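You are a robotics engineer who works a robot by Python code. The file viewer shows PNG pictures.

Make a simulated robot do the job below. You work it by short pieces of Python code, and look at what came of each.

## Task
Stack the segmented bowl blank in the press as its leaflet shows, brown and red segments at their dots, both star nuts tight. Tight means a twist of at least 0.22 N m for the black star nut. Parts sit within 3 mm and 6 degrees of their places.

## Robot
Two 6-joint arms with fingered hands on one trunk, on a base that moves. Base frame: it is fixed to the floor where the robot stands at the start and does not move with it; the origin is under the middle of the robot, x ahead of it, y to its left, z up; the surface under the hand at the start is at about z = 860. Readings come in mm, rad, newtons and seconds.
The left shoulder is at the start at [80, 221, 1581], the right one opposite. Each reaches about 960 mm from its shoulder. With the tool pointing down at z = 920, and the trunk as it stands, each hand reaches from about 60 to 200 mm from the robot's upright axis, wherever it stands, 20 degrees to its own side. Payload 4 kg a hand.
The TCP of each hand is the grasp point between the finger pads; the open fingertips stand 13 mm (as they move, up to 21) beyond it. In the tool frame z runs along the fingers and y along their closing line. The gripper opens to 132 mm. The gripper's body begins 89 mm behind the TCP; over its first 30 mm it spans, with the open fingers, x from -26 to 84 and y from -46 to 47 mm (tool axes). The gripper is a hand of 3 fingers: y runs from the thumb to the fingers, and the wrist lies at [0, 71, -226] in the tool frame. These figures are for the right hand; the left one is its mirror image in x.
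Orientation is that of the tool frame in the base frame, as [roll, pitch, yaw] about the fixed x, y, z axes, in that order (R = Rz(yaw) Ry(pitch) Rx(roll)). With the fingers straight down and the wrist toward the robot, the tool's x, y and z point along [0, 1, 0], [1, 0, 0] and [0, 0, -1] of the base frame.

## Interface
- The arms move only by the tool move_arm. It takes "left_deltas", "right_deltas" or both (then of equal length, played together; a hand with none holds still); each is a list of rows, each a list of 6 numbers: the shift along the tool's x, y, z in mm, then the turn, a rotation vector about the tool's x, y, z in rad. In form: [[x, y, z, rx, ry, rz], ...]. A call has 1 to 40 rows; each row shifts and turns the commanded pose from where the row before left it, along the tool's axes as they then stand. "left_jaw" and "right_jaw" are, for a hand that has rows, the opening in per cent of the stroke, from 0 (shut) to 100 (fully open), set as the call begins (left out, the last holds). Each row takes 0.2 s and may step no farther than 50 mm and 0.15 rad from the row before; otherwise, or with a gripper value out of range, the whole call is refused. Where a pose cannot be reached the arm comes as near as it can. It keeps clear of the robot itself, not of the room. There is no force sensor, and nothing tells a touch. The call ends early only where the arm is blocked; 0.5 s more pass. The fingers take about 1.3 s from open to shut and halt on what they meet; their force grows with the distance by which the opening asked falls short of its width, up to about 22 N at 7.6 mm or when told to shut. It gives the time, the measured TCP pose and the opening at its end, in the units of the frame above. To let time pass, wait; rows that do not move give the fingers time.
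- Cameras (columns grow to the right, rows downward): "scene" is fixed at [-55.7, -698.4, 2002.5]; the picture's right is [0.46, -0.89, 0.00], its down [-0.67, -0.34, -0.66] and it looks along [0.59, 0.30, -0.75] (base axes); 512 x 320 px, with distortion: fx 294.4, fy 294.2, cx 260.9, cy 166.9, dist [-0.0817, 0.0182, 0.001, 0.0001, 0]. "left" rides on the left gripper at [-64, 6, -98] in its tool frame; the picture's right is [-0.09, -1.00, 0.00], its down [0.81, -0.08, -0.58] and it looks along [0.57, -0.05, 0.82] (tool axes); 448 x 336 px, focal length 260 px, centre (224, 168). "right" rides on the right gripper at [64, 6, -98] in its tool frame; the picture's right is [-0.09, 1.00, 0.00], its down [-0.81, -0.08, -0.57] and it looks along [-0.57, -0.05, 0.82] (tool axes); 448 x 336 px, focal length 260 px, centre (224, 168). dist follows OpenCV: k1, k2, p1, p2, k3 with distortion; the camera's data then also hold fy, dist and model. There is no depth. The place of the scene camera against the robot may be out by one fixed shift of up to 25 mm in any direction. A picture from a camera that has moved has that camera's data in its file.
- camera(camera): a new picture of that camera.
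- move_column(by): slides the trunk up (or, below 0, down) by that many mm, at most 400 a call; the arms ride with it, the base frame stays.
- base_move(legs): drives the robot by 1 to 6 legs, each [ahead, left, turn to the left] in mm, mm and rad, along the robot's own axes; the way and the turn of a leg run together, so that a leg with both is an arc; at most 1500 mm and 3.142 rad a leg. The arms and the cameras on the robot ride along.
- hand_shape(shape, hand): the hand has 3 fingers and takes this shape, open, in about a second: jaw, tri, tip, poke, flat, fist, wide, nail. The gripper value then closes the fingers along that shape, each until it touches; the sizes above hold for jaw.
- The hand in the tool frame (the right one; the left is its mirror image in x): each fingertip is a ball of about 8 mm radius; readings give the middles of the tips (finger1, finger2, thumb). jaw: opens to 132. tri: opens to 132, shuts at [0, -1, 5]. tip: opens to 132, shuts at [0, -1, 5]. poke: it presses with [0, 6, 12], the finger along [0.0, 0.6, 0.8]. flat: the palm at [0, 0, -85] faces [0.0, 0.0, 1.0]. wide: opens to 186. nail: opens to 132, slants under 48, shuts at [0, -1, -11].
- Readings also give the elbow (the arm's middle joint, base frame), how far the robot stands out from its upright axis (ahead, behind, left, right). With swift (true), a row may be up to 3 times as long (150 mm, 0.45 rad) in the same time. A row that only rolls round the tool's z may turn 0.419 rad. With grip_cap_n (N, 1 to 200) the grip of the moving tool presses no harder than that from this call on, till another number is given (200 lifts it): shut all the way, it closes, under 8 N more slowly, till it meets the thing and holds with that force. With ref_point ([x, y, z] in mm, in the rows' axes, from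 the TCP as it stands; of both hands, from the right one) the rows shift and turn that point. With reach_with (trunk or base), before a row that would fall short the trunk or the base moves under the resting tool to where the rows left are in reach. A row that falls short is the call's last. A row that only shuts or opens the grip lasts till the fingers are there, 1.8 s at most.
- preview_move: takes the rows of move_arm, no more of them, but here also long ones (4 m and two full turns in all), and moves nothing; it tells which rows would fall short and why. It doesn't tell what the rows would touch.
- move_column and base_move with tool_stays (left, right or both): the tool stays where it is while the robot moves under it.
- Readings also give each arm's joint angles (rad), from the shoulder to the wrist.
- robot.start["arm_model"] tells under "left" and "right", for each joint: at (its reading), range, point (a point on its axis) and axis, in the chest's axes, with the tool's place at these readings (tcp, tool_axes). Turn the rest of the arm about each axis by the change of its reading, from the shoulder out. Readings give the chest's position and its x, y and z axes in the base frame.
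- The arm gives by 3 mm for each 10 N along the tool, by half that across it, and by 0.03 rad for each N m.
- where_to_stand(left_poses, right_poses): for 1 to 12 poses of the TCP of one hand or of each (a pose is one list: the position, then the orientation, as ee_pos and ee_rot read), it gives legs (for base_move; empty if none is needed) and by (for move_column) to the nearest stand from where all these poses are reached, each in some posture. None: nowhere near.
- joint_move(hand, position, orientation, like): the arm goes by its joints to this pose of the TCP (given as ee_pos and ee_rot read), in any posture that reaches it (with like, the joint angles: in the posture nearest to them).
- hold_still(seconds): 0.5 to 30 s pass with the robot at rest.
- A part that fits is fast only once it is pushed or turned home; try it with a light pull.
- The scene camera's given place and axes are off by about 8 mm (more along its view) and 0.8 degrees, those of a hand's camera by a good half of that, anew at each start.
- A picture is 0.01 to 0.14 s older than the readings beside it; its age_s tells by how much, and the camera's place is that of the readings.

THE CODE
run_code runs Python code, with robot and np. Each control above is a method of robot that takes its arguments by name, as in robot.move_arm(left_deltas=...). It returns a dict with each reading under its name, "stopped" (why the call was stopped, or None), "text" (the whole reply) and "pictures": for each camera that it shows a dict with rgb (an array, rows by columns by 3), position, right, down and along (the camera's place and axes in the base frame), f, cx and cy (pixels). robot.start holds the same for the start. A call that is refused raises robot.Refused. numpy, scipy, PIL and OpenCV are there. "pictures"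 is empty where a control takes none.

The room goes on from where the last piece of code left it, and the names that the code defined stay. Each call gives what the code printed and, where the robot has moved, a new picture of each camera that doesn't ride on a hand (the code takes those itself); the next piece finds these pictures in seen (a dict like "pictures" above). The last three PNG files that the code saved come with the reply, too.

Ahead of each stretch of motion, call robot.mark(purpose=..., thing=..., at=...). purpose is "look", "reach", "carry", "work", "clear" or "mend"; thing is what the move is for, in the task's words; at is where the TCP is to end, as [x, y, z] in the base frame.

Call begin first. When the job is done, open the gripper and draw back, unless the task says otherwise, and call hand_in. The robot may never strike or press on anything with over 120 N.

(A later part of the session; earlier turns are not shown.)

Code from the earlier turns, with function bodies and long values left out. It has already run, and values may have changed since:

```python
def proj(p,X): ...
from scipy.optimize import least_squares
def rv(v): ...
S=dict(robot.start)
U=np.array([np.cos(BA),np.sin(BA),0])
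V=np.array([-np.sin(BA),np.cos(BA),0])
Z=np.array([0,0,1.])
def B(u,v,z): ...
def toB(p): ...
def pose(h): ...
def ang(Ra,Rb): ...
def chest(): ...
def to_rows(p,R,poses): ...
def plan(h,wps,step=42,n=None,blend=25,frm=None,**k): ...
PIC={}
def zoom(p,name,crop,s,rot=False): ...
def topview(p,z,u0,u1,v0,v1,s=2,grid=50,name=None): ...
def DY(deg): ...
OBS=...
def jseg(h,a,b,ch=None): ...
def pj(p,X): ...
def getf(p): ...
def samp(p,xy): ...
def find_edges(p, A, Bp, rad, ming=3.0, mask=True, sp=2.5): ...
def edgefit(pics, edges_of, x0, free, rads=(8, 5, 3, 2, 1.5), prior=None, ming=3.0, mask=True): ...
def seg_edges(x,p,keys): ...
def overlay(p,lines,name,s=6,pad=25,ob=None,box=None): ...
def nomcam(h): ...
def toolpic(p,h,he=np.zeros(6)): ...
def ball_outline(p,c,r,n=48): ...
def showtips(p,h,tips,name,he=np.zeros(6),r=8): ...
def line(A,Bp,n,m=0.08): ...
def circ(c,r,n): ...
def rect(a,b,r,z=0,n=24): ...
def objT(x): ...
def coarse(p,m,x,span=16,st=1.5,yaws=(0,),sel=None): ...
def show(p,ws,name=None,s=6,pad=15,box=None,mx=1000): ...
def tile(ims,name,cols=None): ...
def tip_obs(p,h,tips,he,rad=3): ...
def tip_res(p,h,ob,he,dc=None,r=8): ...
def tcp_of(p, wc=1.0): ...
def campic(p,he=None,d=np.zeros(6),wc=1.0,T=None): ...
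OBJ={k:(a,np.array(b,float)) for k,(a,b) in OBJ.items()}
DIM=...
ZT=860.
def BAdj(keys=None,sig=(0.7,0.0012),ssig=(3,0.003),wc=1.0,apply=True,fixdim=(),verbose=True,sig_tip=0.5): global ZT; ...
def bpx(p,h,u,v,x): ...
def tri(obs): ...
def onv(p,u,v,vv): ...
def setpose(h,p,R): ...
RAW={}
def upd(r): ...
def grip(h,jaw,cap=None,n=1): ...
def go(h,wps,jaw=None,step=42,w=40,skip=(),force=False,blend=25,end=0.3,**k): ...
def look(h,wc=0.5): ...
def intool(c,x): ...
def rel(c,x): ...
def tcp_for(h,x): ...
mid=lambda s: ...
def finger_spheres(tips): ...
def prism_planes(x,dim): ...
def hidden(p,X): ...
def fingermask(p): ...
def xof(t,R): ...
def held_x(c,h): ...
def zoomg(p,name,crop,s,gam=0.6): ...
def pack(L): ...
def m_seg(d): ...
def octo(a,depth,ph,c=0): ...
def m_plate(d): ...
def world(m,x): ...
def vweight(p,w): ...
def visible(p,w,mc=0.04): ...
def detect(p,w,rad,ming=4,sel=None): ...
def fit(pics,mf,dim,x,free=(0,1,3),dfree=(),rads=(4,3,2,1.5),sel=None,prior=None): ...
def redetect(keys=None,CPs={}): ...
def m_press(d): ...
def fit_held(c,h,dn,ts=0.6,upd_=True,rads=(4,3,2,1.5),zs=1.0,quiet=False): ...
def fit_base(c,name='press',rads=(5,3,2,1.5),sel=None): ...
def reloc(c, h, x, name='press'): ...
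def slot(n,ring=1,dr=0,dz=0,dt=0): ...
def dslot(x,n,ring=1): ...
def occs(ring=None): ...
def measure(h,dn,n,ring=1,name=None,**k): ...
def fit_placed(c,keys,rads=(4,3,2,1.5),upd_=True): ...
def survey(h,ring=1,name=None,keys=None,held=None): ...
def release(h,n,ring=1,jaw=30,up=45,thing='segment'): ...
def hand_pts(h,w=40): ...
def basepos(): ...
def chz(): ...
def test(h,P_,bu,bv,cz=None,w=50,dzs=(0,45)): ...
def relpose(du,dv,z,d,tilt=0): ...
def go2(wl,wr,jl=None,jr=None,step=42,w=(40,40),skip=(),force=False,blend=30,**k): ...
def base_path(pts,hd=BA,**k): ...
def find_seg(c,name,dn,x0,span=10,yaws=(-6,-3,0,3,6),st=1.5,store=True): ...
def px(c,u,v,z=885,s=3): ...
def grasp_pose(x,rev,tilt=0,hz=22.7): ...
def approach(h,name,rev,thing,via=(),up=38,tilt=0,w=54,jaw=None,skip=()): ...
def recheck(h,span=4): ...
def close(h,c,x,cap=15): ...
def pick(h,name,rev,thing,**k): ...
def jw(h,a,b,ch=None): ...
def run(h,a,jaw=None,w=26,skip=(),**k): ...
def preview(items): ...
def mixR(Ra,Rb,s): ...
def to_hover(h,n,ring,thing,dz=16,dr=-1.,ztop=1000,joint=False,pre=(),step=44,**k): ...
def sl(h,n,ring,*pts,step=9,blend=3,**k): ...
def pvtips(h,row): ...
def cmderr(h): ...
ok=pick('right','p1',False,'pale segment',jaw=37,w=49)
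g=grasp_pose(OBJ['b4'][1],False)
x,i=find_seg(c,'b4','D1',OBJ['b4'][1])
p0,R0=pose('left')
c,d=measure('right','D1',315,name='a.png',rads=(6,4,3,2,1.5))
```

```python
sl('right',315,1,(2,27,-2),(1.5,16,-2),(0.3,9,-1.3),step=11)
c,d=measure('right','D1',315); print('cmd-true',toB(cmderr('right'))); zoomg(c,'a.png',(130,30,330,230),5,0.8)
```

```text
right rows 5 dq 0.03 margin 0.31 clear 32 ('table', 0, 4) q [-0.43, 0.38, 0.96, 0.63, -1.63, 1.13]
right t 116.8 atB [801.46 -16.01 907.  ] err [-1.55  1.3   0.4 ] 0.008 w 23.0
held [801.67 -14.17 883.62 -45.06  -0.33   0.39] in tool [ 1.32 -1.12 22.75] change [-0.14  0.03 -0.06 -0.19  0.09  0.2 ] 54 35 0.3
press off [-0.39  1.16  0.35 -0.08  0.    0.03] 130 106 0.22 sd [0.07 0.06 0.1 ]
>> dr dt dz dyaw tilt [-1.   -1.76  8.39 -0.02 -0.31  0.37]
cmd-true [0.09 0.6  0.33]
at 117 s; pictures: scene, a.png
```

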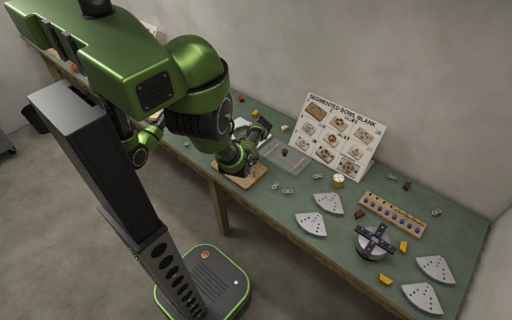

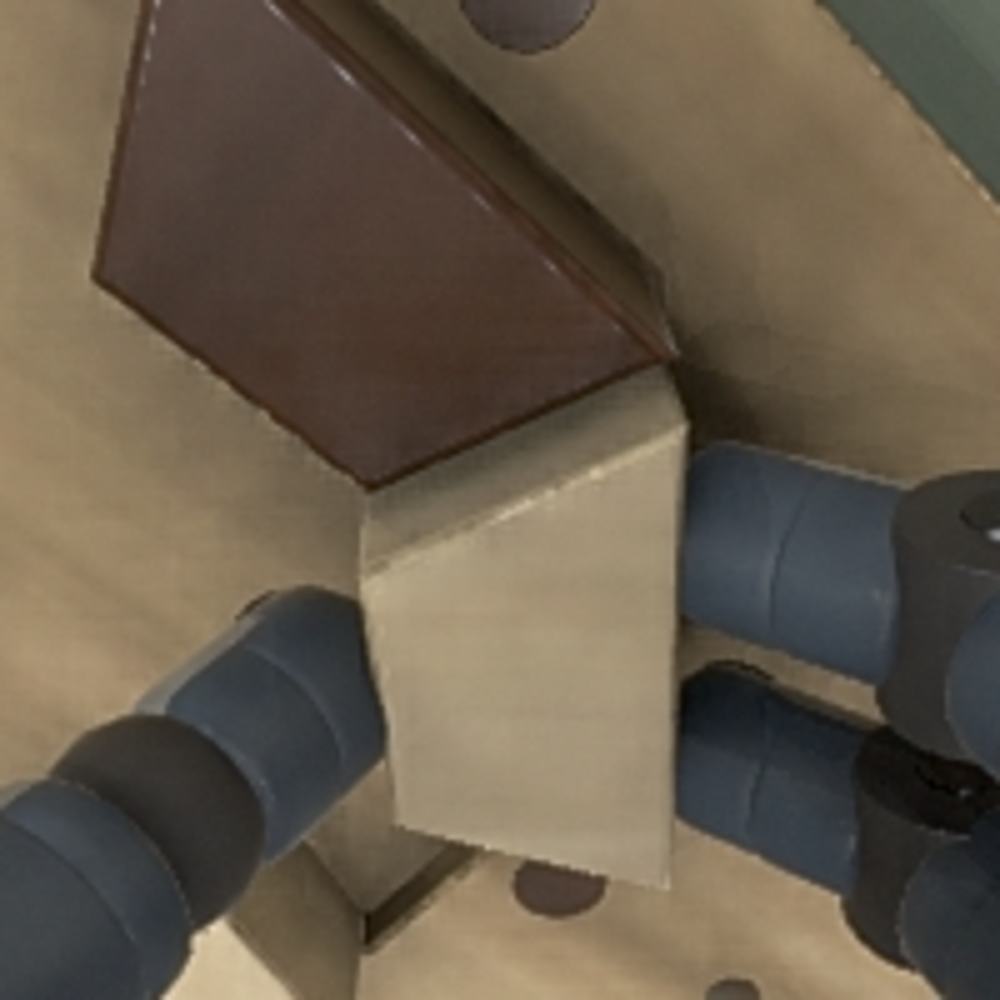

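```python
sl('right',315,1,(-1.0,7.5,-0.8),(-1.0,2.5,-0.8),(0.3,1,0.0),(0.3,-0.7,0.0),step=4,blend=2)
c,d=measure('right','D1',315,name='a.png'); c['occ_held']=[(held_x(c,'right'),DIM['D1'])]; fit_placed(c,[(1,0)]);
```

```text
right rows 5 dq 0.02 margin 0.35 clear 23 ('table', 0, 4) q [-0.43, 0.4, 0.9, 0.62, -1.6, 1.1]
right t 118.9 atB [803.19 -15.01 896.6 ] err [-0.86  1.33 -0.36] 0.004 w 22.9
held [803.56 -13.64 873.77 -44.83   0.26  -0.11] in tool [ 1.1 -1.1 22.7] change [-0.15 -0.17  0.05  0.18  0.11  0.06] 37 28 0.21
press off [-0.32  0.98 -0.27 -0.04 -0.03  0.03] 131 94 0.29 sd [0.07 0.06 0.09]
>> dr dt dz dyaw tilt [-0.22  0.01 -0.86  0.17  0.31 -0.11]
  placed (1, 0) [ 0.01  0.01  0.5   0.05 -0.14  0.08] 85 62 0.28 sd [0.06 0.11 0.18]
at 119 s; pictures: scene, a.png
```

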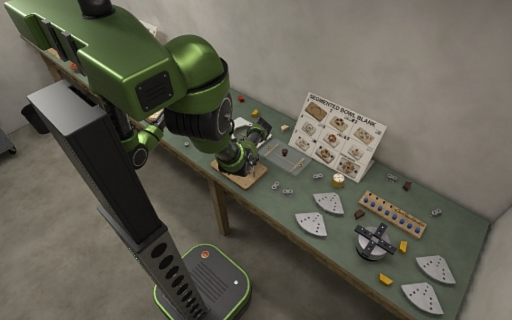

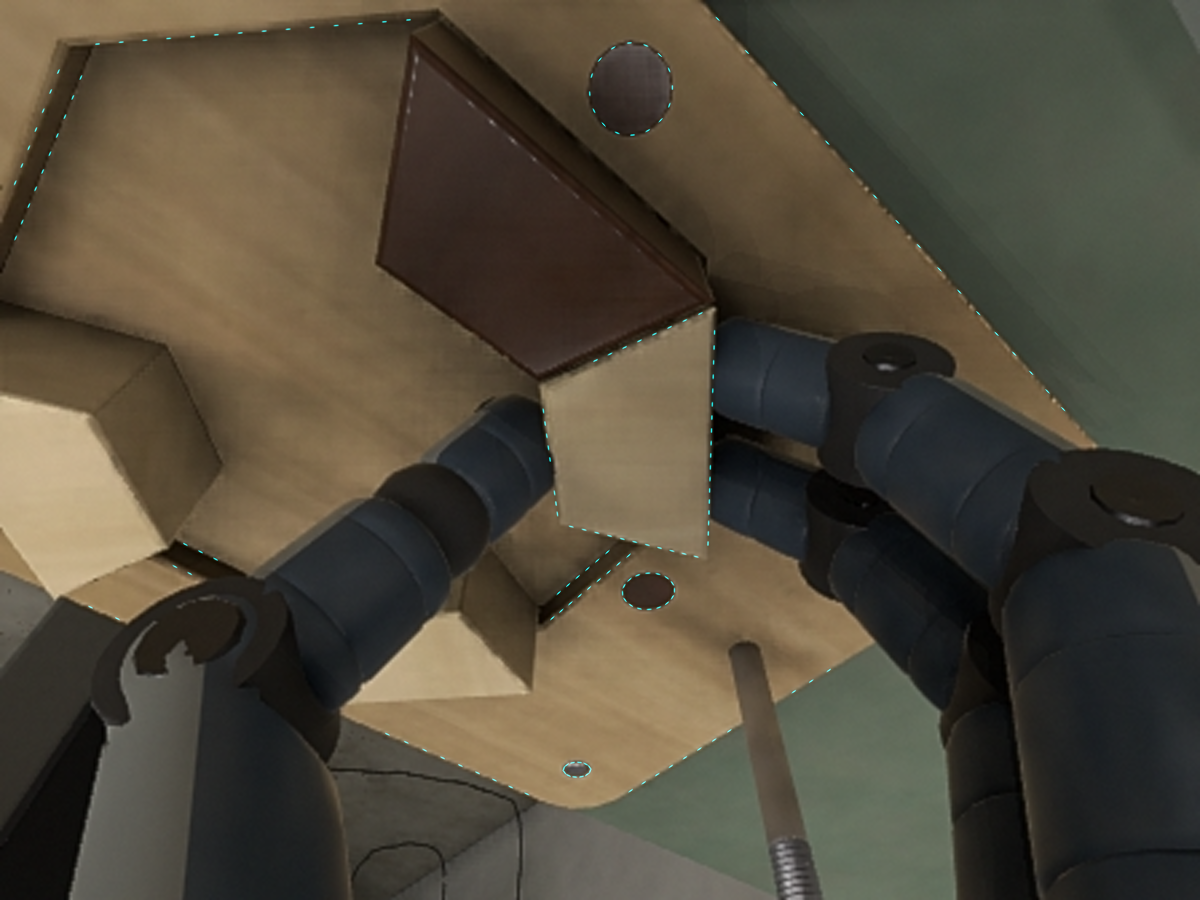

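```python
release('right',315,thing='pale segment'); c=survey('right',name='a.png')
# scene camera correction from known points (picture s4, 3x pixels)
kp=[((738,397),B(971,154.5,889)),((685,523),B(699.5,19,882)),((745,520),B(770.5,-52,882)),((735,552),B(705.5,-86,882)),((765,338),B(1150,239,880)),((723,295),B(1204.7,410,880)),((854,383),B(1155,24,880)),((555,372),B(815,485,878)),((641,414),B(836,271,878)),((625,290),B(1083.6,585,878))]
s4=PIC['s4']
def scam(y):
    o=dict(s4); Q=rv(y[3:]/1000); o.update(position=s4['position']+y[:3],right=Q@s4['right'],down=Q@s4['down'],along=Q@s4['along']); return o
s=least_squares(lambda y:np.r_[(proj(scam(y),[k[1] for k in kp])-np.array([k[0] for k in kp])/3).ravel()/0.5,y/12],np.zeros(6)); SC=scam(s.x); print(s.x,s.fun[:20]*0.5)
topview(SC,884,660,1300,-900,-450,2.2,50,name='b.png');
```

```text
right t 121.8 atB [807.2  -15.56 940.7 ] err [ 3.47  0.25 -1.06] 0.002 w 39.8
press off [ 1.64  1.55  0.23 -0.06  0.02  0.04] 187 161 0.2 sd [0.07 0.06 0.11]
  placed (1, 0) [ 0.18  0.16  0.03  0.66 -0.04  0.09] 67 53 0.18 sd [0.11 0.15 0.32]
  placed (1, 225) [-0.39 -0.7  -0.    1.12  0.03 -0.  ] 20 19 0.07 sd [1.12 0.46 3.54]
  placed (1, 135) [-0.02 -0.12 -0.38 -0.1  -0.07  0.02] 100 71 0.21 sd [0.25 0.12 0.38]
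  placed (1, 315) [-0.18  0.06 -0.22 -0.22  0.01  0.  ] 51 41 0.16 sd [0.23 0.25 0.32]
[ -2.64 -11.74 -13.57   2.08  -1.02  11.88] [-0.59  0.64  0.17  0.02  0.58 -0.23  0.09  0.55  0.2   0.14 -0.31 -0.37 -0.56 -0.05  0.75 -0.36 -0.15 -0.15 -0.24 -0.19]
at 122 s; pictures: scene, a.png, b.png
```

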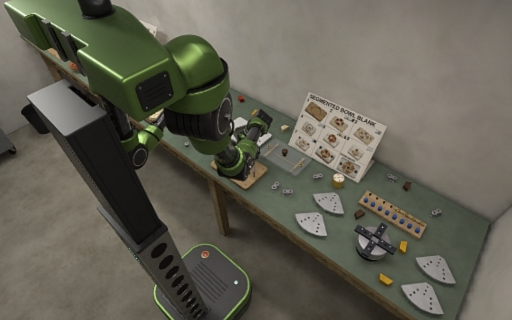

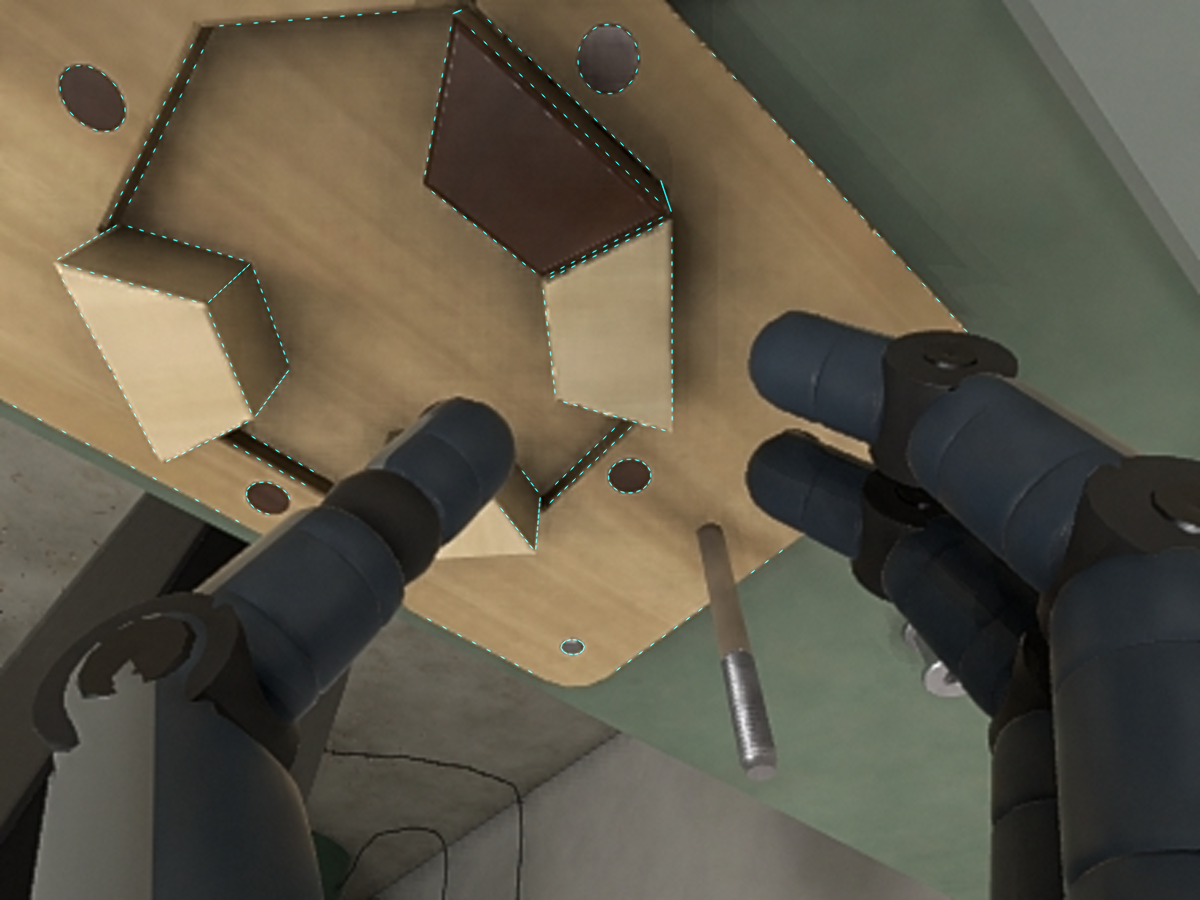

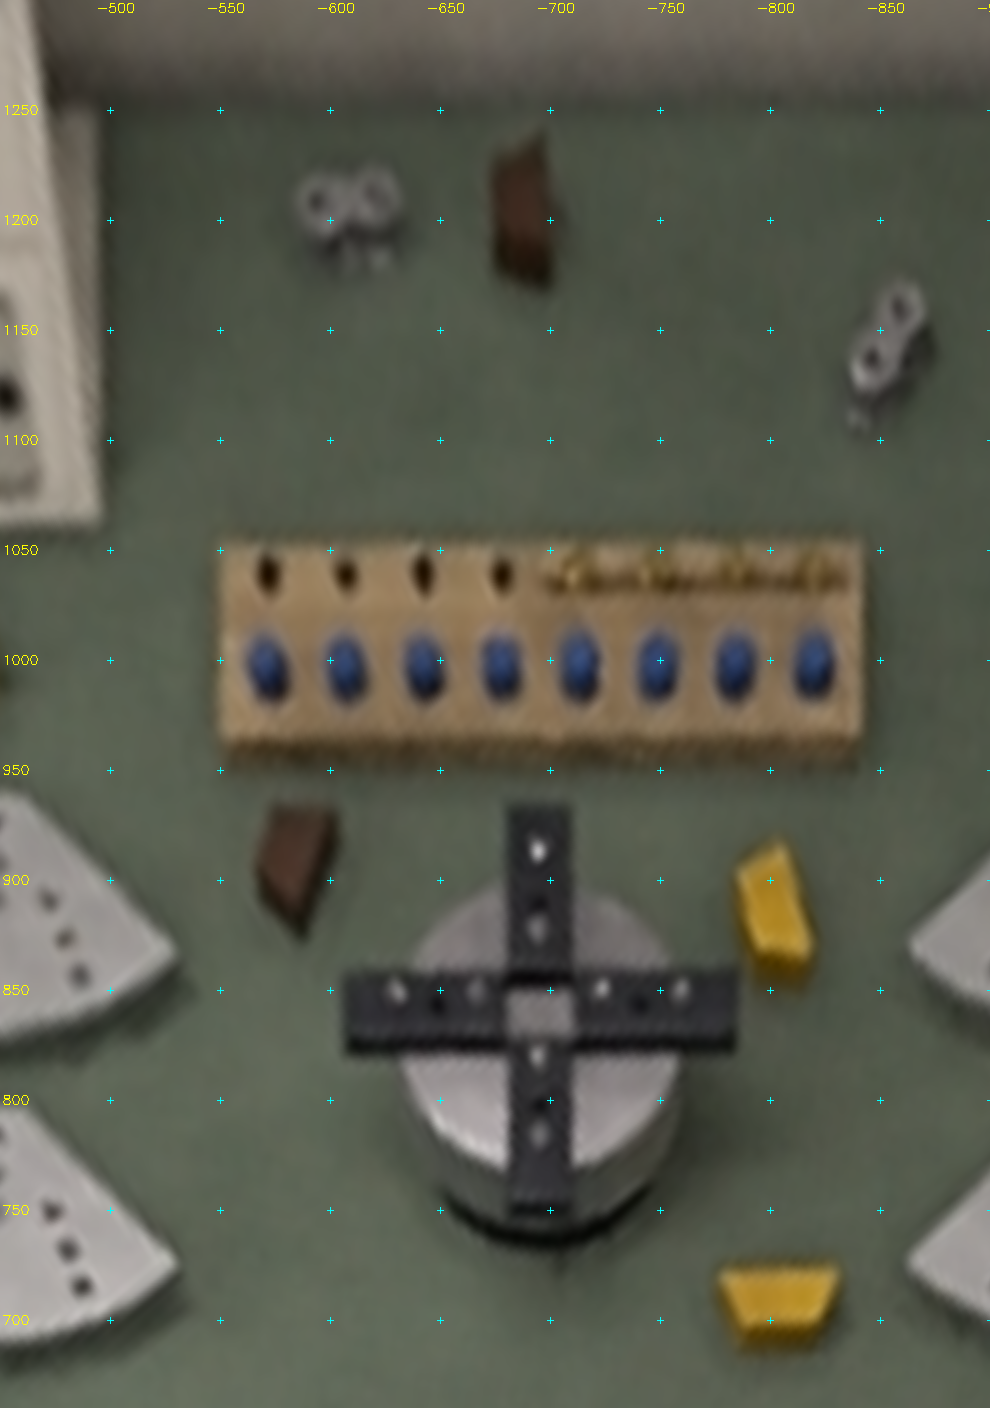

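```python
OBS['rwall']=[-500,1500,-1500,-1085,2500]; OBS['chuck']=[715,895,-780,-603,945]; OBS['rack']=[950,1058,-842,-548,905]
OBJ['b3']=('D1',np.array([1212,-687,ZT,-90.])); OBJ['b2']=('D1',np.array([912,-585,ZT,-111.])); OBJ['y1']=('D2',np.array([893,-802,ZT,-75.])); OBJ['y2']=('D2',np.array([712,-804,ZT,0.]))
p0,R0=pose('right'); RC=relpose(440,-290,1020,-100)
robot.mark(purpose='clear',thing='pale segment',at=RC[0].tolist())
go('right',[(p0+60*Z,R0),(p0+70*Z-110*V,mixR(R0,RC[1],0.6)),RC],jaw=37,w=50)
robot.mark(purpose='carry',thing='brown segment',at=tcp_for('left',slot(180))[0].tolist())
base_path([(295,-285)])
c=look('left'); fit_held(c,'left','D1',rads=(6,4,3,2,1.5))
hv=tcp_for('left',slot(180,dz=33,dr=6)); go('left',[(hv[0]+45*Z,hv[1]),hv],w=26,end=0.2)
c,d=measure('left','D1',180,name='a.png'); print('cmd-true',toB(cmderr('left')))
c['occ_held']=[(held_x(c,'left'),DIM['D1'])]; fit_placed(c,[(1,135),(1,225)]);
```

```text
right rows 13 dq 0.12 margin 0.14 clear 44 ('rodR', 21, 5) q [0.36, -0.01, 1.8, 0.72, -1.87, 1.56]
right t 125.4 atB [ 760.26 -335.6  1018.6 ] err [-2.62 -0.21 -1.4 ] 0.008 w 49.3
t 127.8 base [ 295.33 -281.96] -0.218 L [ 721.71   19.88 1016.4 ] R [ 733.5  -566.98 1019.6 ]
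held [722.96  21.95 993.3  178.71  -0.06  -0.39] in tool [-0.61 -0.74 22.64] change [ 1.2  -0.3  -0.32  0.88  0.28 -0.47] 76 62 0.17
left rows 5 dq 0.08 margin 0.19 clear 56 ('table', 0, 4) q [0.28, -0.25, 1.78, 0.23, -0.84, 2.78]
left t 129.4 atB [718.49  19.57 929.4 ] err [ 2.39  1.51 -1.13] 0.005 w 21.2
held [718.89  21.67 907.93 179.61   0.07  -0.04] in tool [-1.08 -0.47 22.04] change [-0.29  0.46  0.6  -0.26 -0.02 -0.23] 77 63 0.25
press off [ 0.23  1.85 -1.28 -0.02  0.02 -0.03] 112 109 0.18 sd [0.09 0.09 0.13]
>> dr dt dz dyaw tilt [ 4.34 -1.05 34.35 -0.41  0.09 -0.07]
cmd-true [-1.31  0.05 -1.26]
  placed (1, 135) [-0.14 -0.06 -0.58 -0.14  0.07  0.18] 74 62 0.21 sd [0.11 0.13 0.32]
  placed (1, 225) [-0.69 -1.07 -0.02  0.02 -0.01  0.01] 16 16 0.06 sd [0.35 0.5  1.2 ]
at 129 s; pictures: scene, a.png
```

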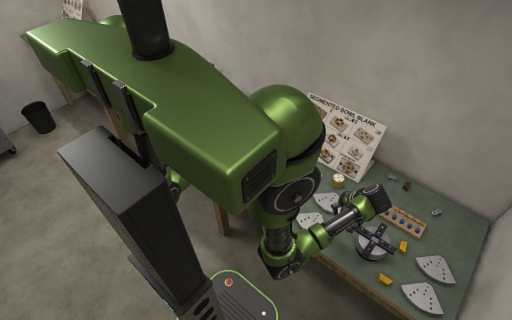

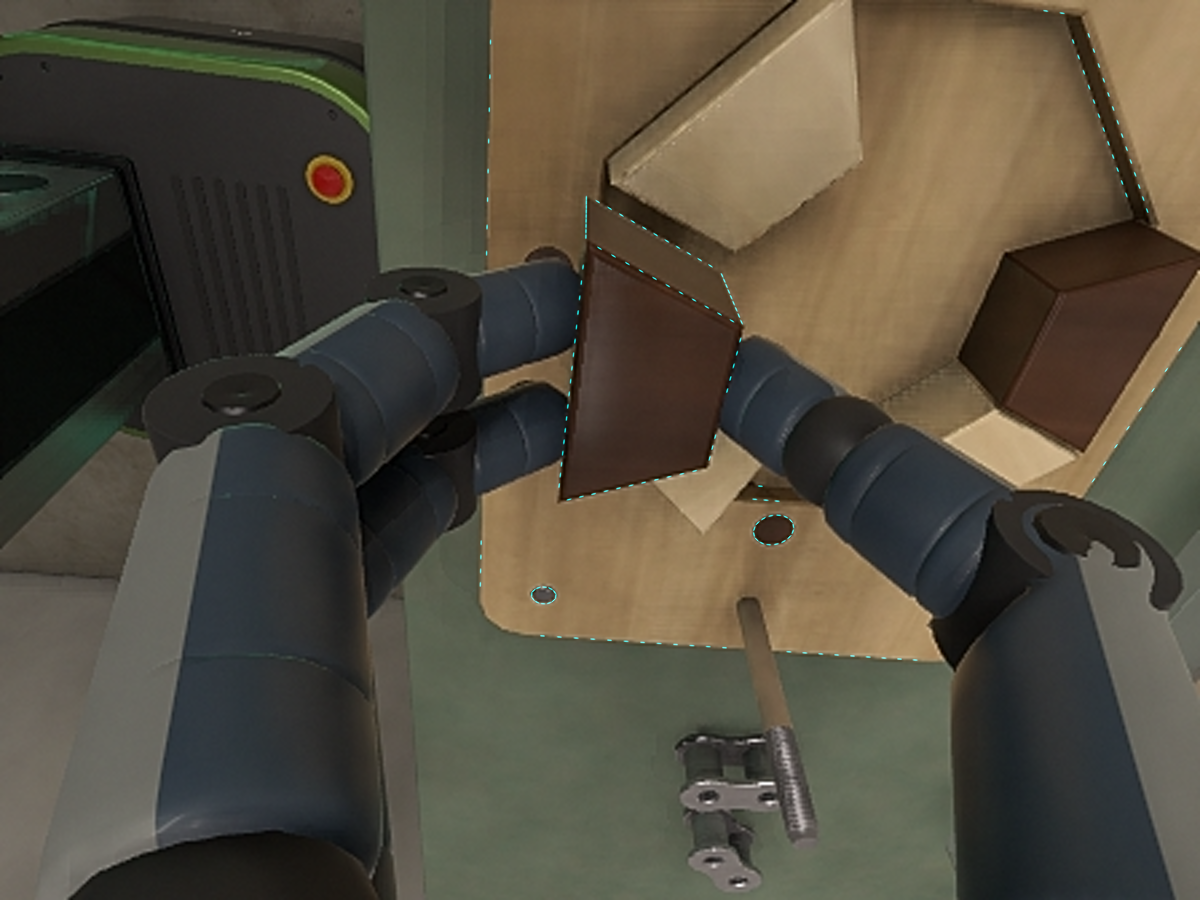

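```python
sl('left',180,1,(6,29,-0.2),(6,14,-0.2),(2.5,9,-0.2),step=11)
c,d=measure('left','D1',180); print('cmd-true',toB(cmderr('left'))); zoomg(c,'a.png',(130,30,330,230),5,0.8)
c['occ_held']=[(held_x(c,'left'),DIM['D1'])]; fit_placed(c,[(1,135),(1,225)]);
```

```text
left rows 5 dq 0.03 margin 0.21 clear 31 ('table', 0, 4) q [0.27, -0.24, 1.69, 0.23, -0.77, 2.78]
left t 130.7 atB [718.03  16.6  904.9 ] err [-1.78 -1.21 -1.02] 0.003 w 21.2
held [ 718.67   17.83  882.85 -179.92    0.31   -0.24] in tool [-1.12 -0.49 21.96] change [ 0.02  0.04  0.08  0.02  0.16 -0.11] 64 61 0.18
press off [ 0.59  0.41 -0.99 -0.01 -0.01 -0.01] 72 65 0.17 sd [0.1  0.15 0.12]
>> dr dt dz dyaw tilt [ 4.94  1.34  8.96  0.05  0.31 -0.24]
cmd-true [ 0.85  1.52 -1.25]
  placed (1, 135) [-0.1  -0.24 -0.76  0.68  0.08  0.3 ] 70 42 0.41 sd [0.13 0.16 0.43]
  placed (1, 225) [-0.5  -1.09 -0.02 -0.31 -0.05  0.04] 27 26 0.17 sd [0.25 0.55 0.58]
at 131 s; pictures: scene, a.png
```

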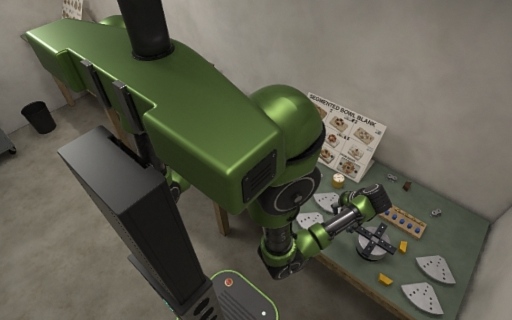

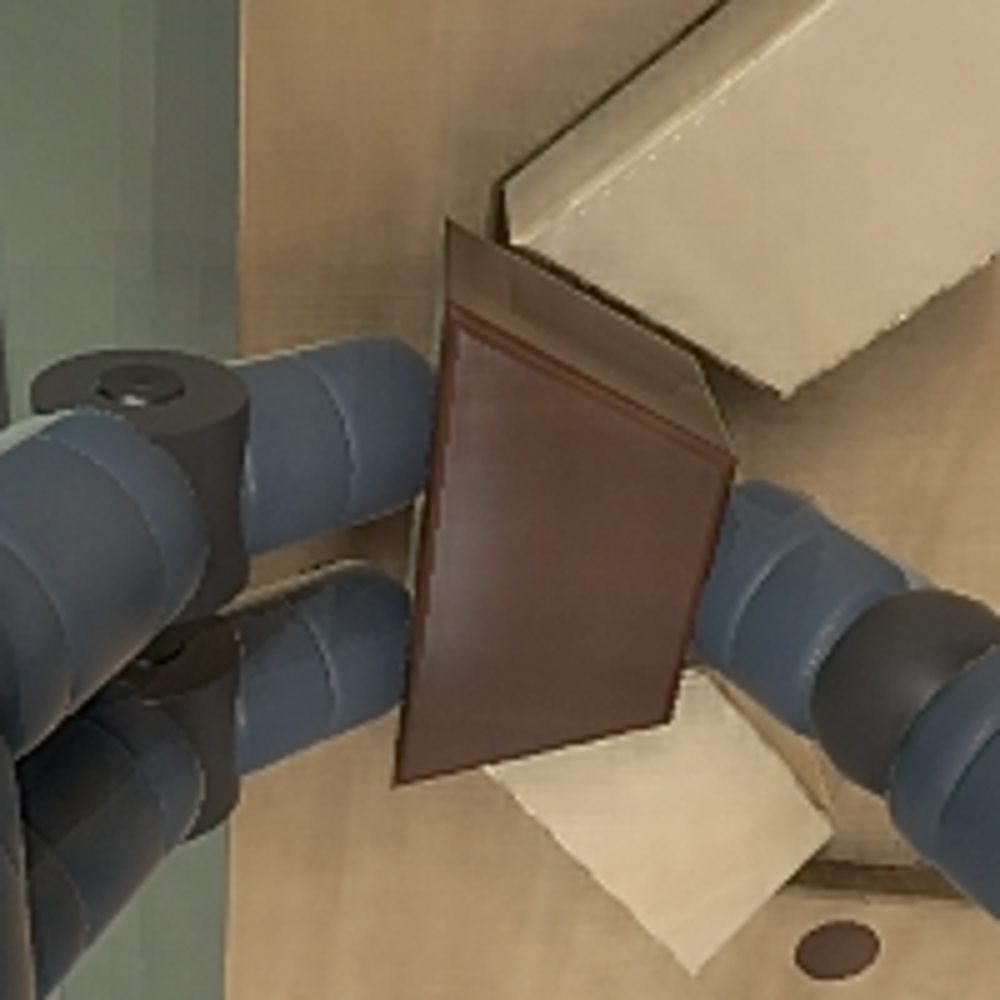

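```python
MLOG=[]
def move(h=None,poses=None,jaw=None,both=None,quiet=False,**k):
    a={}; items=both or {h:(poses,jaw)}; rec=[]
    for hh,(ps,j) in items.items():
        p,R=pose(hh); a[hh+'_deltas']=to_rows(p,R,ps)
        if j is not None: a[hh+'_jaw']=float(j)
        rec.append(dict(h=hh,p0=(p,R),ps=ps,q0=np.array(S[hh+'_joint angles']),ch0=chest(),raw0=RAW.get(hh),base0=list(S['robot x, y, heading']),tr0=S['trunk travel left (down, up)'][1]))
    r=upd(robot.move_arm(**a,**k))
    for e in rec:
        hh=e['h']; p,R=pose(hh); e.update(q1=np.array(S[hh+'_joint angles']),ch1=chest(),raw1=RAW[hh],base1=list(S['robot x, y, heading']),tr1=S['trunk travel left (down, up)'][1],t=S['t']); MLOG.append(e)
        if not quiet: print(hh,'t',S['t'],'atB',toB(p),'err',toB(p-e['ps'][-1][0]),'%.3f'%ang(R,e['ps'][-1][1]),'w',S[hh+'_gripper_width'])
    return r
sl('left',180,1,(-0.2,8.3,-0.3),step=4)
c,d=measure('left','D1',180); print('cmd-true',toB(cmderr('left'))); zoomg(c,'a.png',(130,30,330,230),5,0.8)
c['occ_held']=[(held_x(c,'left'),DIM['D1'])]; fit_placed(c,[(1,135),(1,225)],upd_=False);
```

```text
left rows 3 dq 0.01 margin 0.21 clear 30 ('table', 0, 2) q [0.27, -0.23, 1.68, 0.23, -0.76, 2.79]
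left t 131.6 atB [723.41  18.21 903.9 ] err [ 0.96  0.4  -1.24] 0.001 w 21.2
held [ 724.33   20.81  882.44 -179.51   -0.02   -0.09] in tool [-1.55 -0.26 21.41] change [-0.25  0.42  0.54  0.38 -0.02 -0.11] 61 48 0.22
press off [ 0.83  1.09 -0.77 -0.07 -0.02 -0.  ] 99 91 0.18 sd [0.09 0.09 0.11]
>> dr dt dz dyaw tilt [-0.49 -0.9   8.32  0.52 -0.04 -0.09]
cmd-true [ 0.37  1.39 -0.69]
  placed (1, 135) [-0.36 -0.21 -1.03 -0.18  0.06  0.29] 73 58 0.23 sd [0.12 0.11 0.28]
  placed (1, 225) [-0.37 -0.91 -0.13  0.26 -0.06  0.06] 42 35 0.19 sd [0.2  0.46 0.49]
at 132 s; pictures: scene, a.png
```

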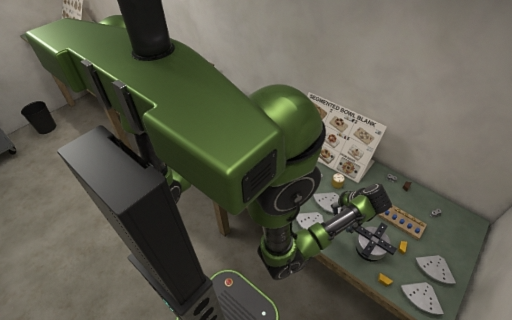

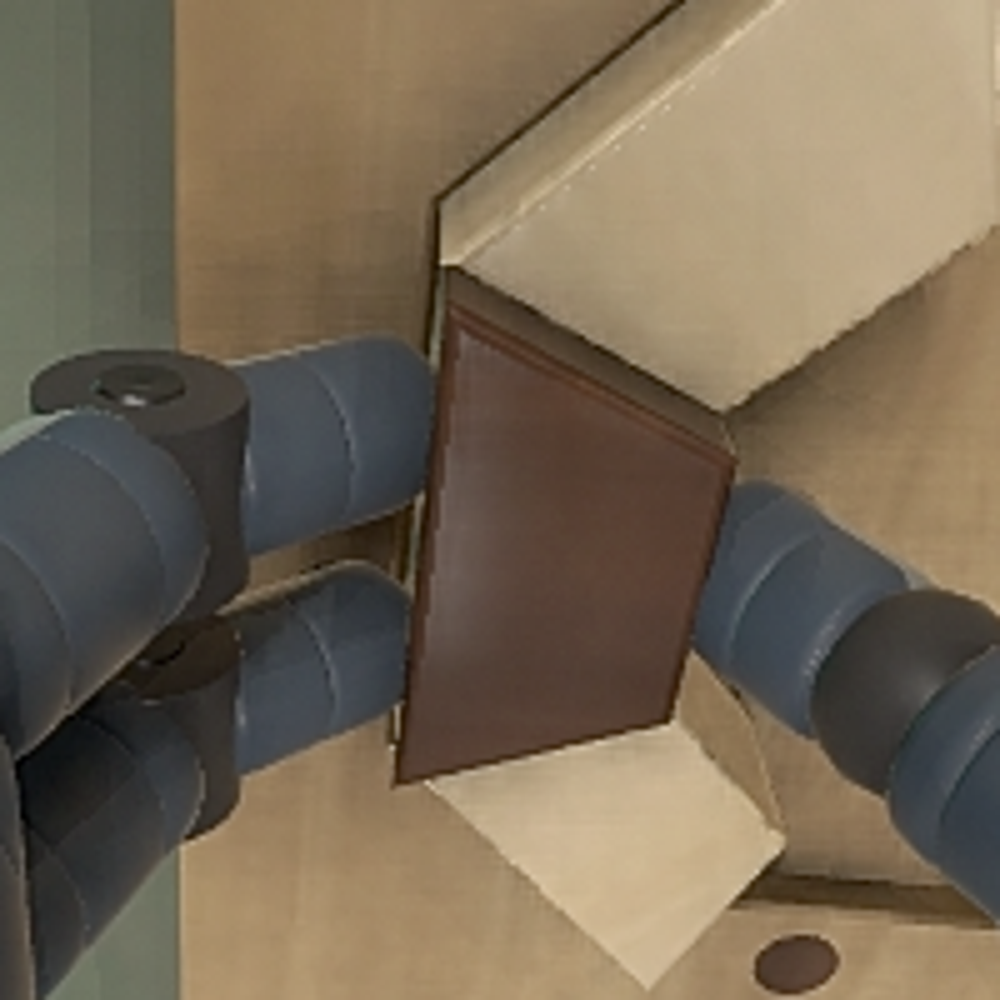

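```python
sl('left',180,1,(-0.4,6,-0.6),(-0.3,2,-0.5),(0.0,-0.6,-0.4),step=4,blend=2)
c,d=measure('left','D1',180); print('cmd-true',toB(cmderr('left'))); zoomg(c,'a.png',(130,30,330,230),5,0.8)
c['occ_held']=[(held_x(c,'left'),DIM['D1'])]; fit_placed(c,[(1,135),(1,225)],upd_=False);
```

```text
left rows 5 dq 0.01 margin 0.22 clear 21 ('table', 0, 4) q [0.27, -0.23, 1.65, 0.24, -0.73, 2.77]
left t 133.6 atB [723.48  18.32 896.1 ] err [1.04 0.83 0.41] 0.001 w 21.0
held [ 724.04   20.39  874.41 -180.1    -0.11   -0.13] in tool [-0.9   0.19 21.23] change [-0.44 -0.65  0.17 -0.13 -0.08 -0.16] 50 38 0.22
press off [ 0.07  0.81 -0.81 -0.   -0.03 -0.01] 99 91 0.18 sd [0.07 0.09 0.1 ]
>> dr dt dz dyaw tilt [-0.95 -0.83  0.34 -0.14 -0.14 -0.15]
cmd-true [-0.87  0.44 -1.53]
  placed (1, 135) [-0.35 -0.93 -0.63 -0.55  0.08  0.22] 75 54 0.32 sd [0.1  0.11 0.27]
  placed (1, 225) [-0.16 -0.65 -0.37 -0.11 -0.1   0.02] 68 55 0.18 sd [0.16 0.35 0.38]
at 134 s; pictures: scene, a.png
```

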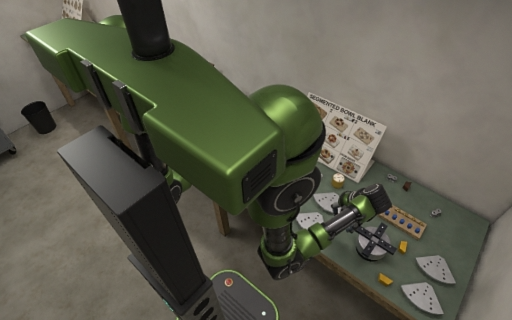

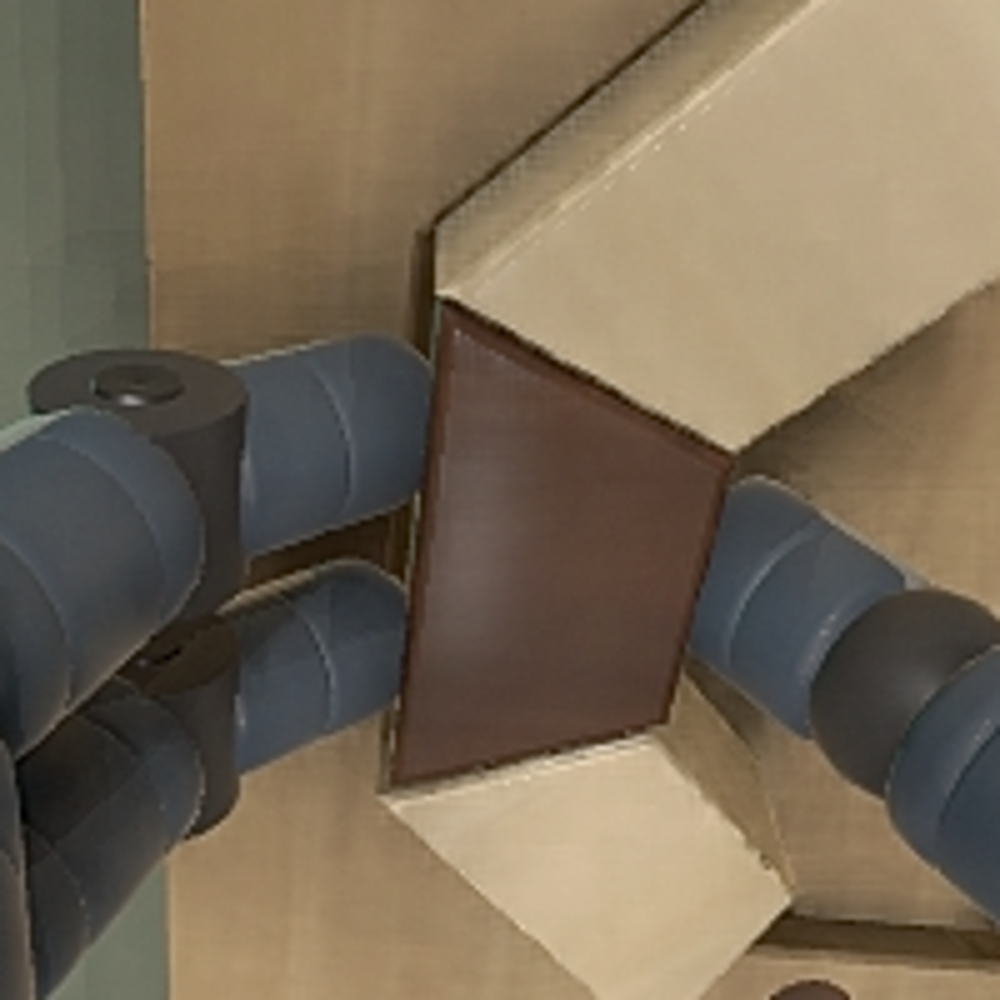

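```python
sl('left',180,1,(0.5,-0.4,-0.4),step=4)
c,d=measure('left','D1',180)
release('left',180,thing='brown segment'); c=survey('left',name='a.png')
```

```text
left rows 2 dq 0.00 margin 0.24 clear 21 ('table', 0, 1) q [0.27, -0.23, 1.65, 0.25, -0.73, 2.76]
left t 134.3 atB [723.18  19.69 895.2 ] err [ 0.86  1.52 -0.52] 0.003 w 21.0
held [723.84  20.27 873.41 179.08   0.01  -0.09] in tool [ 0.43 -0.25 21.95] change [ 0.47 -1.33 -0.72 -0.85  0.13 -0.02] 46 38 0.21
press off [ 0.26  1.87 -0.89 -0.02 -0.03 -0.02] 96 84 0.21 sd [0.07 0.09 0.11]
>> dr dt dz dyaw tilt [-0.56  0.36 -0.58 -0.95 -0.03 -0.11]
left t 137.2 atB [720.17  17.08 939.6 ] err [-2.77 -1.6  -1.66] 0.002 w 39.4
press off [ 0.43  1.2  -0.57 -0.02 -0.   -0.03] 132 127 0.17 sd [0.09 0.09 0.13]
  placed (1, 0) [ 0.07 -0.04 -0.6  -0.08  0.01  0.01] 90 64 0.22 sd [0.26 0.14 0.44]
  placed (1, 225) [-0.37 -0.89 -0.21  0.   -0.04 -0.02] 64 35 0.4 sd [0.21 0.42 0.47]
  placed (1, 135) [ 0.14 -1.   -0.23 -0.08  0.01 -0.01] 69 50 0.2 sd [0.11 0.13 0.37]
  placed (1, 315) [ 0.54  1.6  -0.02  3.68  0.01 -0.01] 23 15 0.17 sd [0.74 0.37 2.47]
  placed (1, 180) [-0.05 -0.04  0.06  0.21 -0.01 -0.02] 59 39 0.22 sd [0.19 0.28 0.47]
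at 137 s; pictures: scene, a.png
```

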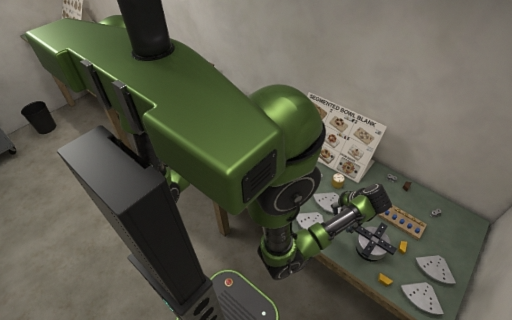

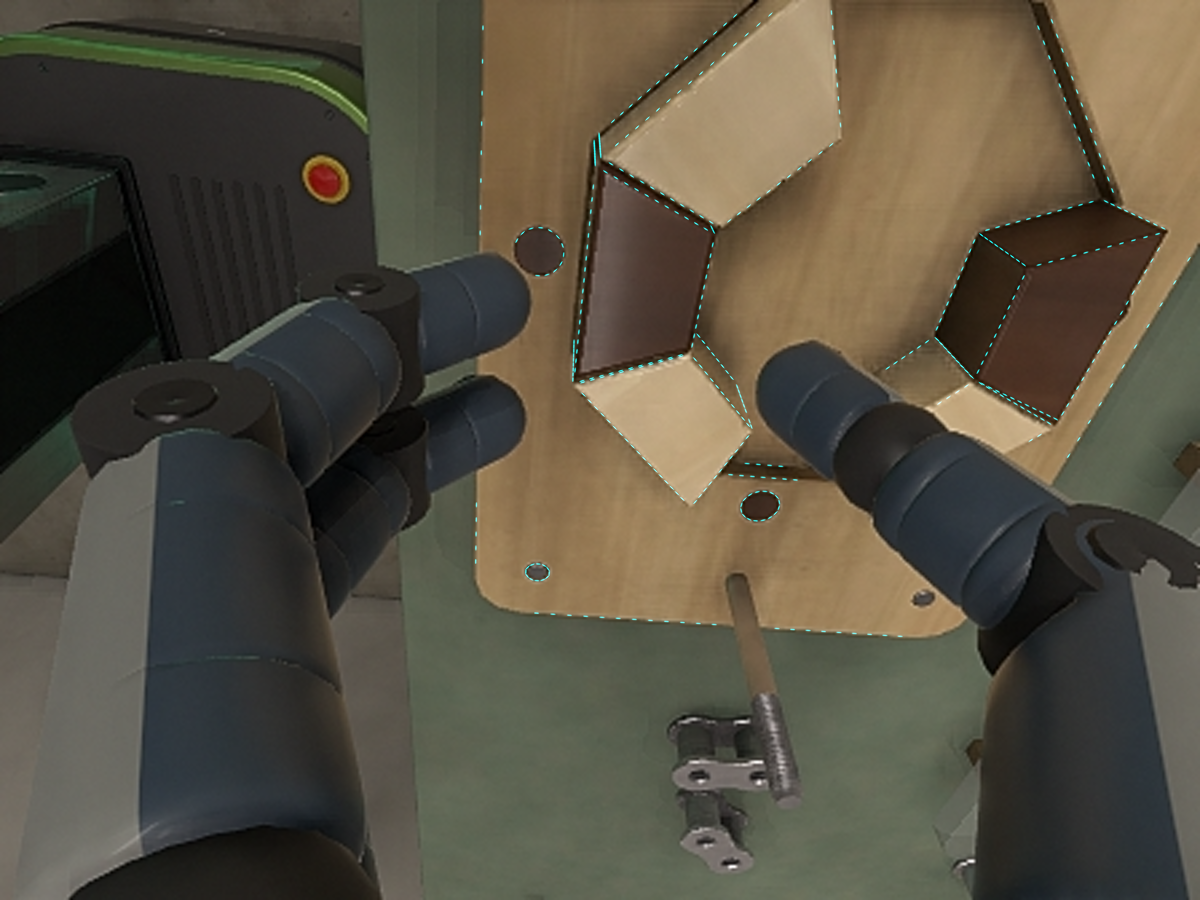

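```python
def swing(h,lift,goal,jaw=None,w=40,post=(),maxrows=38):
    wl=list(lift)+jseg(h,lift[-1] if lift else pose(h),goal)+list(post); step=44
    while True:
        a=plan(h,wl,step=step,start=0.35,end=0.25)
        if len(a)<=maxrows: break
        step+=3
    print('step',step,'path',np.array([toB(x[0]) for x in a])[::6].round().tolist())
    return run(h,a,jaw,w=w,**({'swift':True} if step>48 else {}))
p0,R0=pose('left'); g=grasp_pose(OBJ['b2'][1],False,-11,hz=21.7); print(test('left',g,410,-620))
robot.mark(purpose='reach',thing='brown segment',at=g[0].tolist())
swing('left',[(p0+75*Z,R0)],relpose(490,35,1020,-111,-11),jaw=37,w=50)
base_path([(410,-620)])
c=look('left'); x,i=find_seg(c,'b2','D1',OBJ['b2'][1],12,range(-12,13,4)); show(c,i['w'],'a.png',box=(0,0,448,336),mx=1100);
c2=look('right'); zoom(c2,'b.png',(0,0,448,336),2.4)
```

```text
marg [0.57 0.46] q [-0.47  0.23  1.26 -0.51 -1.55 -1.44] clear (np.float64(-13.166666666666666), 'chuck', 18)
step 53 path [[720.0, 17.0, 959.0], [743.0, 54.0, 1020.0], [814.0, 52.0, 1050.0], [885.0, -22.0, 1067.0], [902.0, -135.0, 1053.0], [850.0, -222.0, 1024.0], [785.0, -247.0, 1020.0]]
left rows 37 dq 0.14 margin 0.16 clear 82 ('rodL', 0, 8) q [-0.48, 0.2, 1.57, -0.52, -1.8, -1.57]
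left t 145.3 atB [ 785.26 -243.71 1019.9 ] err [-0.05  3.04 -0.12] 0.005 w 48.0
t 147.5 base [ 406.32 -619.54] -0.224 L [ 897.15 -584.37 1020.  ] R [ 843.86 -904.91 1018.  ]
b2 [ 910.2  -578.06  859.26 -111.44] 80 57 0.24 sd [0.21 0.13 0.7  0.46]
at 148 s; pictures: scene, a.png, b.png
```

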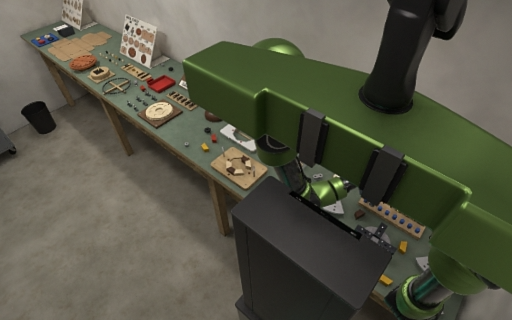

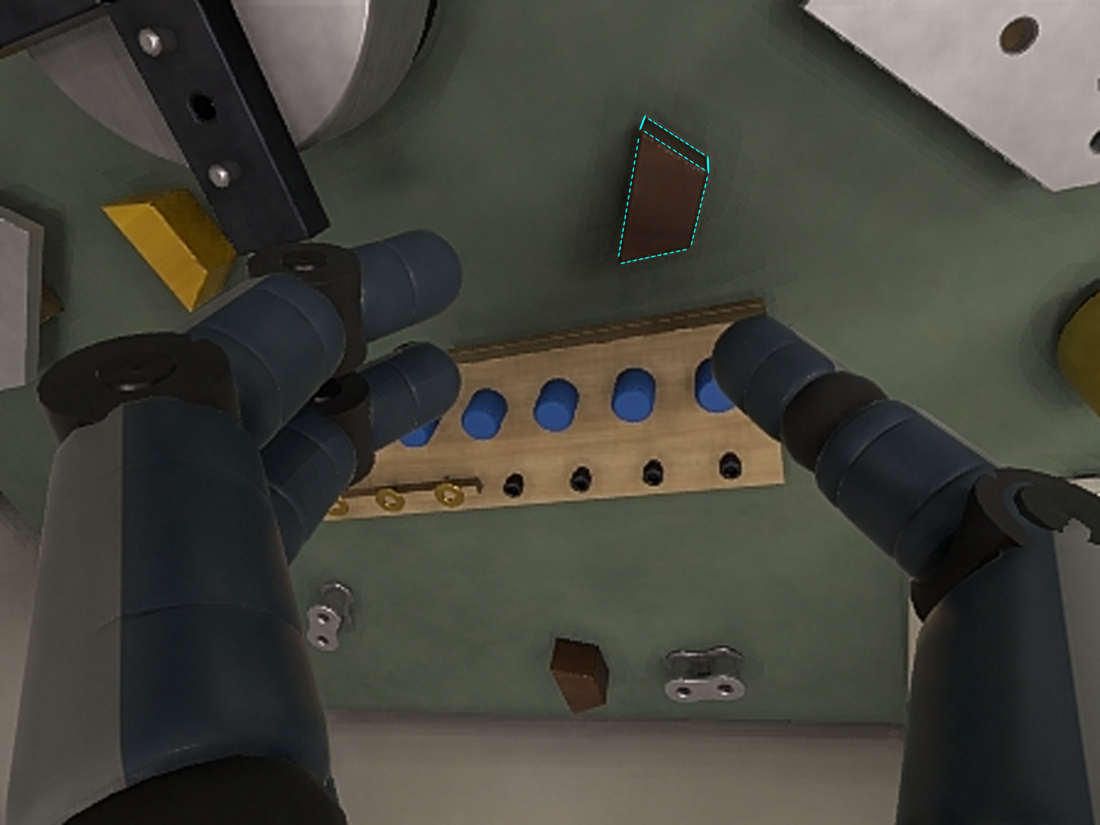

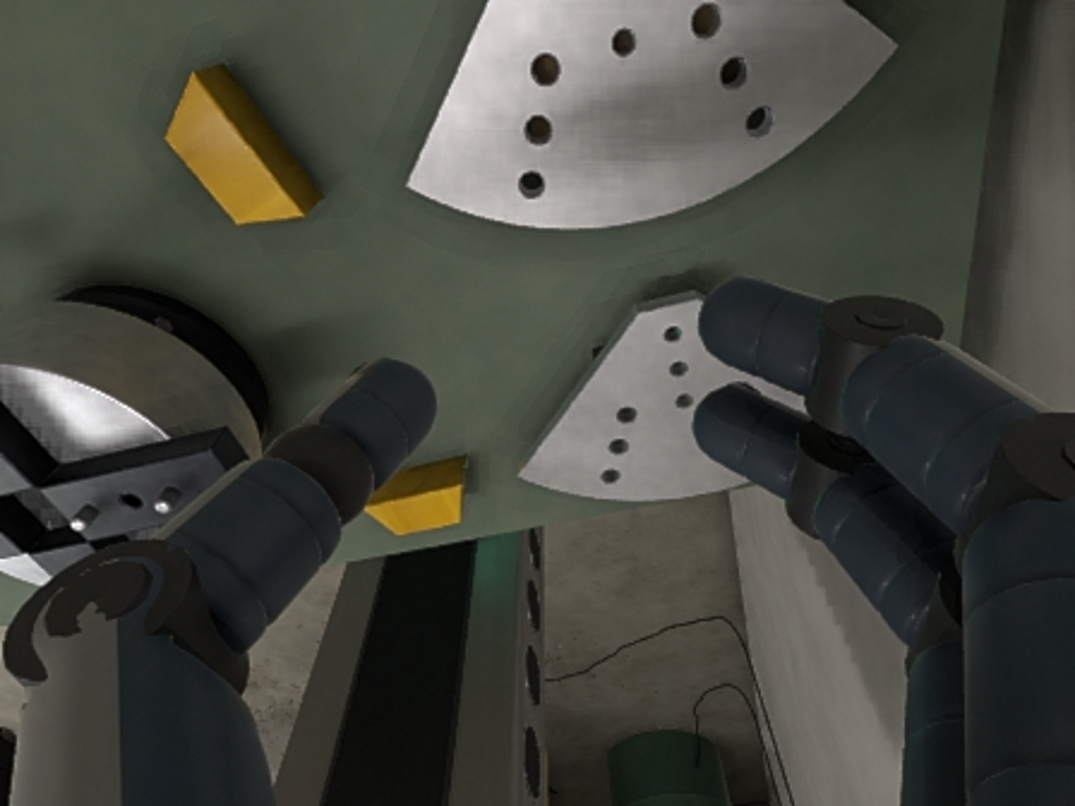

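```python
s_=1100/448
print('chuck far arm',tri([(c,312/s_,236/s_),(SC,(1159)/3,673/3)]),[px(c,u,v,935,s_) for u,v in[(308,238),(238,253),(122,3)]])
print('chuck right arm',[px(c2,u,v,935,2.4) for u,v in[(205,450),(55,487)]],'wall',px(c2,985,140,860,2.4))
x,i=find_seg(c,'b3','D1',OBJ['b3'][1],14,range(-12,13,4)); ims=[show(c,i['w'])]
print('link',px(c,668,690,885,s_),px(c,745,690,885,s_),px(c,668,660,862,s_),'plate tip',px(c,803,8,885,s_))
x,i=find_seg(c2,'y1','D2',[*px(c2,225,150,885,2.4)[:2],860,-75],8,range(-15,16,5)); ims.append(show(c2,i['w'],s=4))
x,i=find_seg(c2,'y2','D2',OBJ['y2'][1],14,range(-15,16,5)); ims.append(show(c2,i['w'],s=5)); tile(ims,'a.png')
```

```text
chuck far arm [ 889.3  -695.67  933.78] [array([ 881.56, -687.49,  935.  ]), array([ 880.93, -715.83,  935.  ]), array([ 808.03, -710.25,  935.  ])]
chuck right arm [array([ 800.51, -759.98,  935.  ]), array([ 799.22, -693.99,  935.  ])] wall [  812.21 -1064.19   860.  ]
b3 [1203.58 -682.86  859.39  -87.07] 98 92 0.11 sd [1.09 0.4  0.72 0.74]
link [1199.59 -625.89  885.  ] [1198.78 -580.41  885.  ] [1202.12 -627.2   862.  ] plate tip [ 860.71 -527.49  885.  ]
y1 [ 881.75 -794.71  859.99  -76.31] 87 84 0.16 sd [0.11 0.3  0.52 0.52]
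y2 [ 705.3  -797.04  859.64   -0.25] 62 46 0.28 sd [0.71 0.4  0.8  1.04]
at 148 s; pictures: a.png
```

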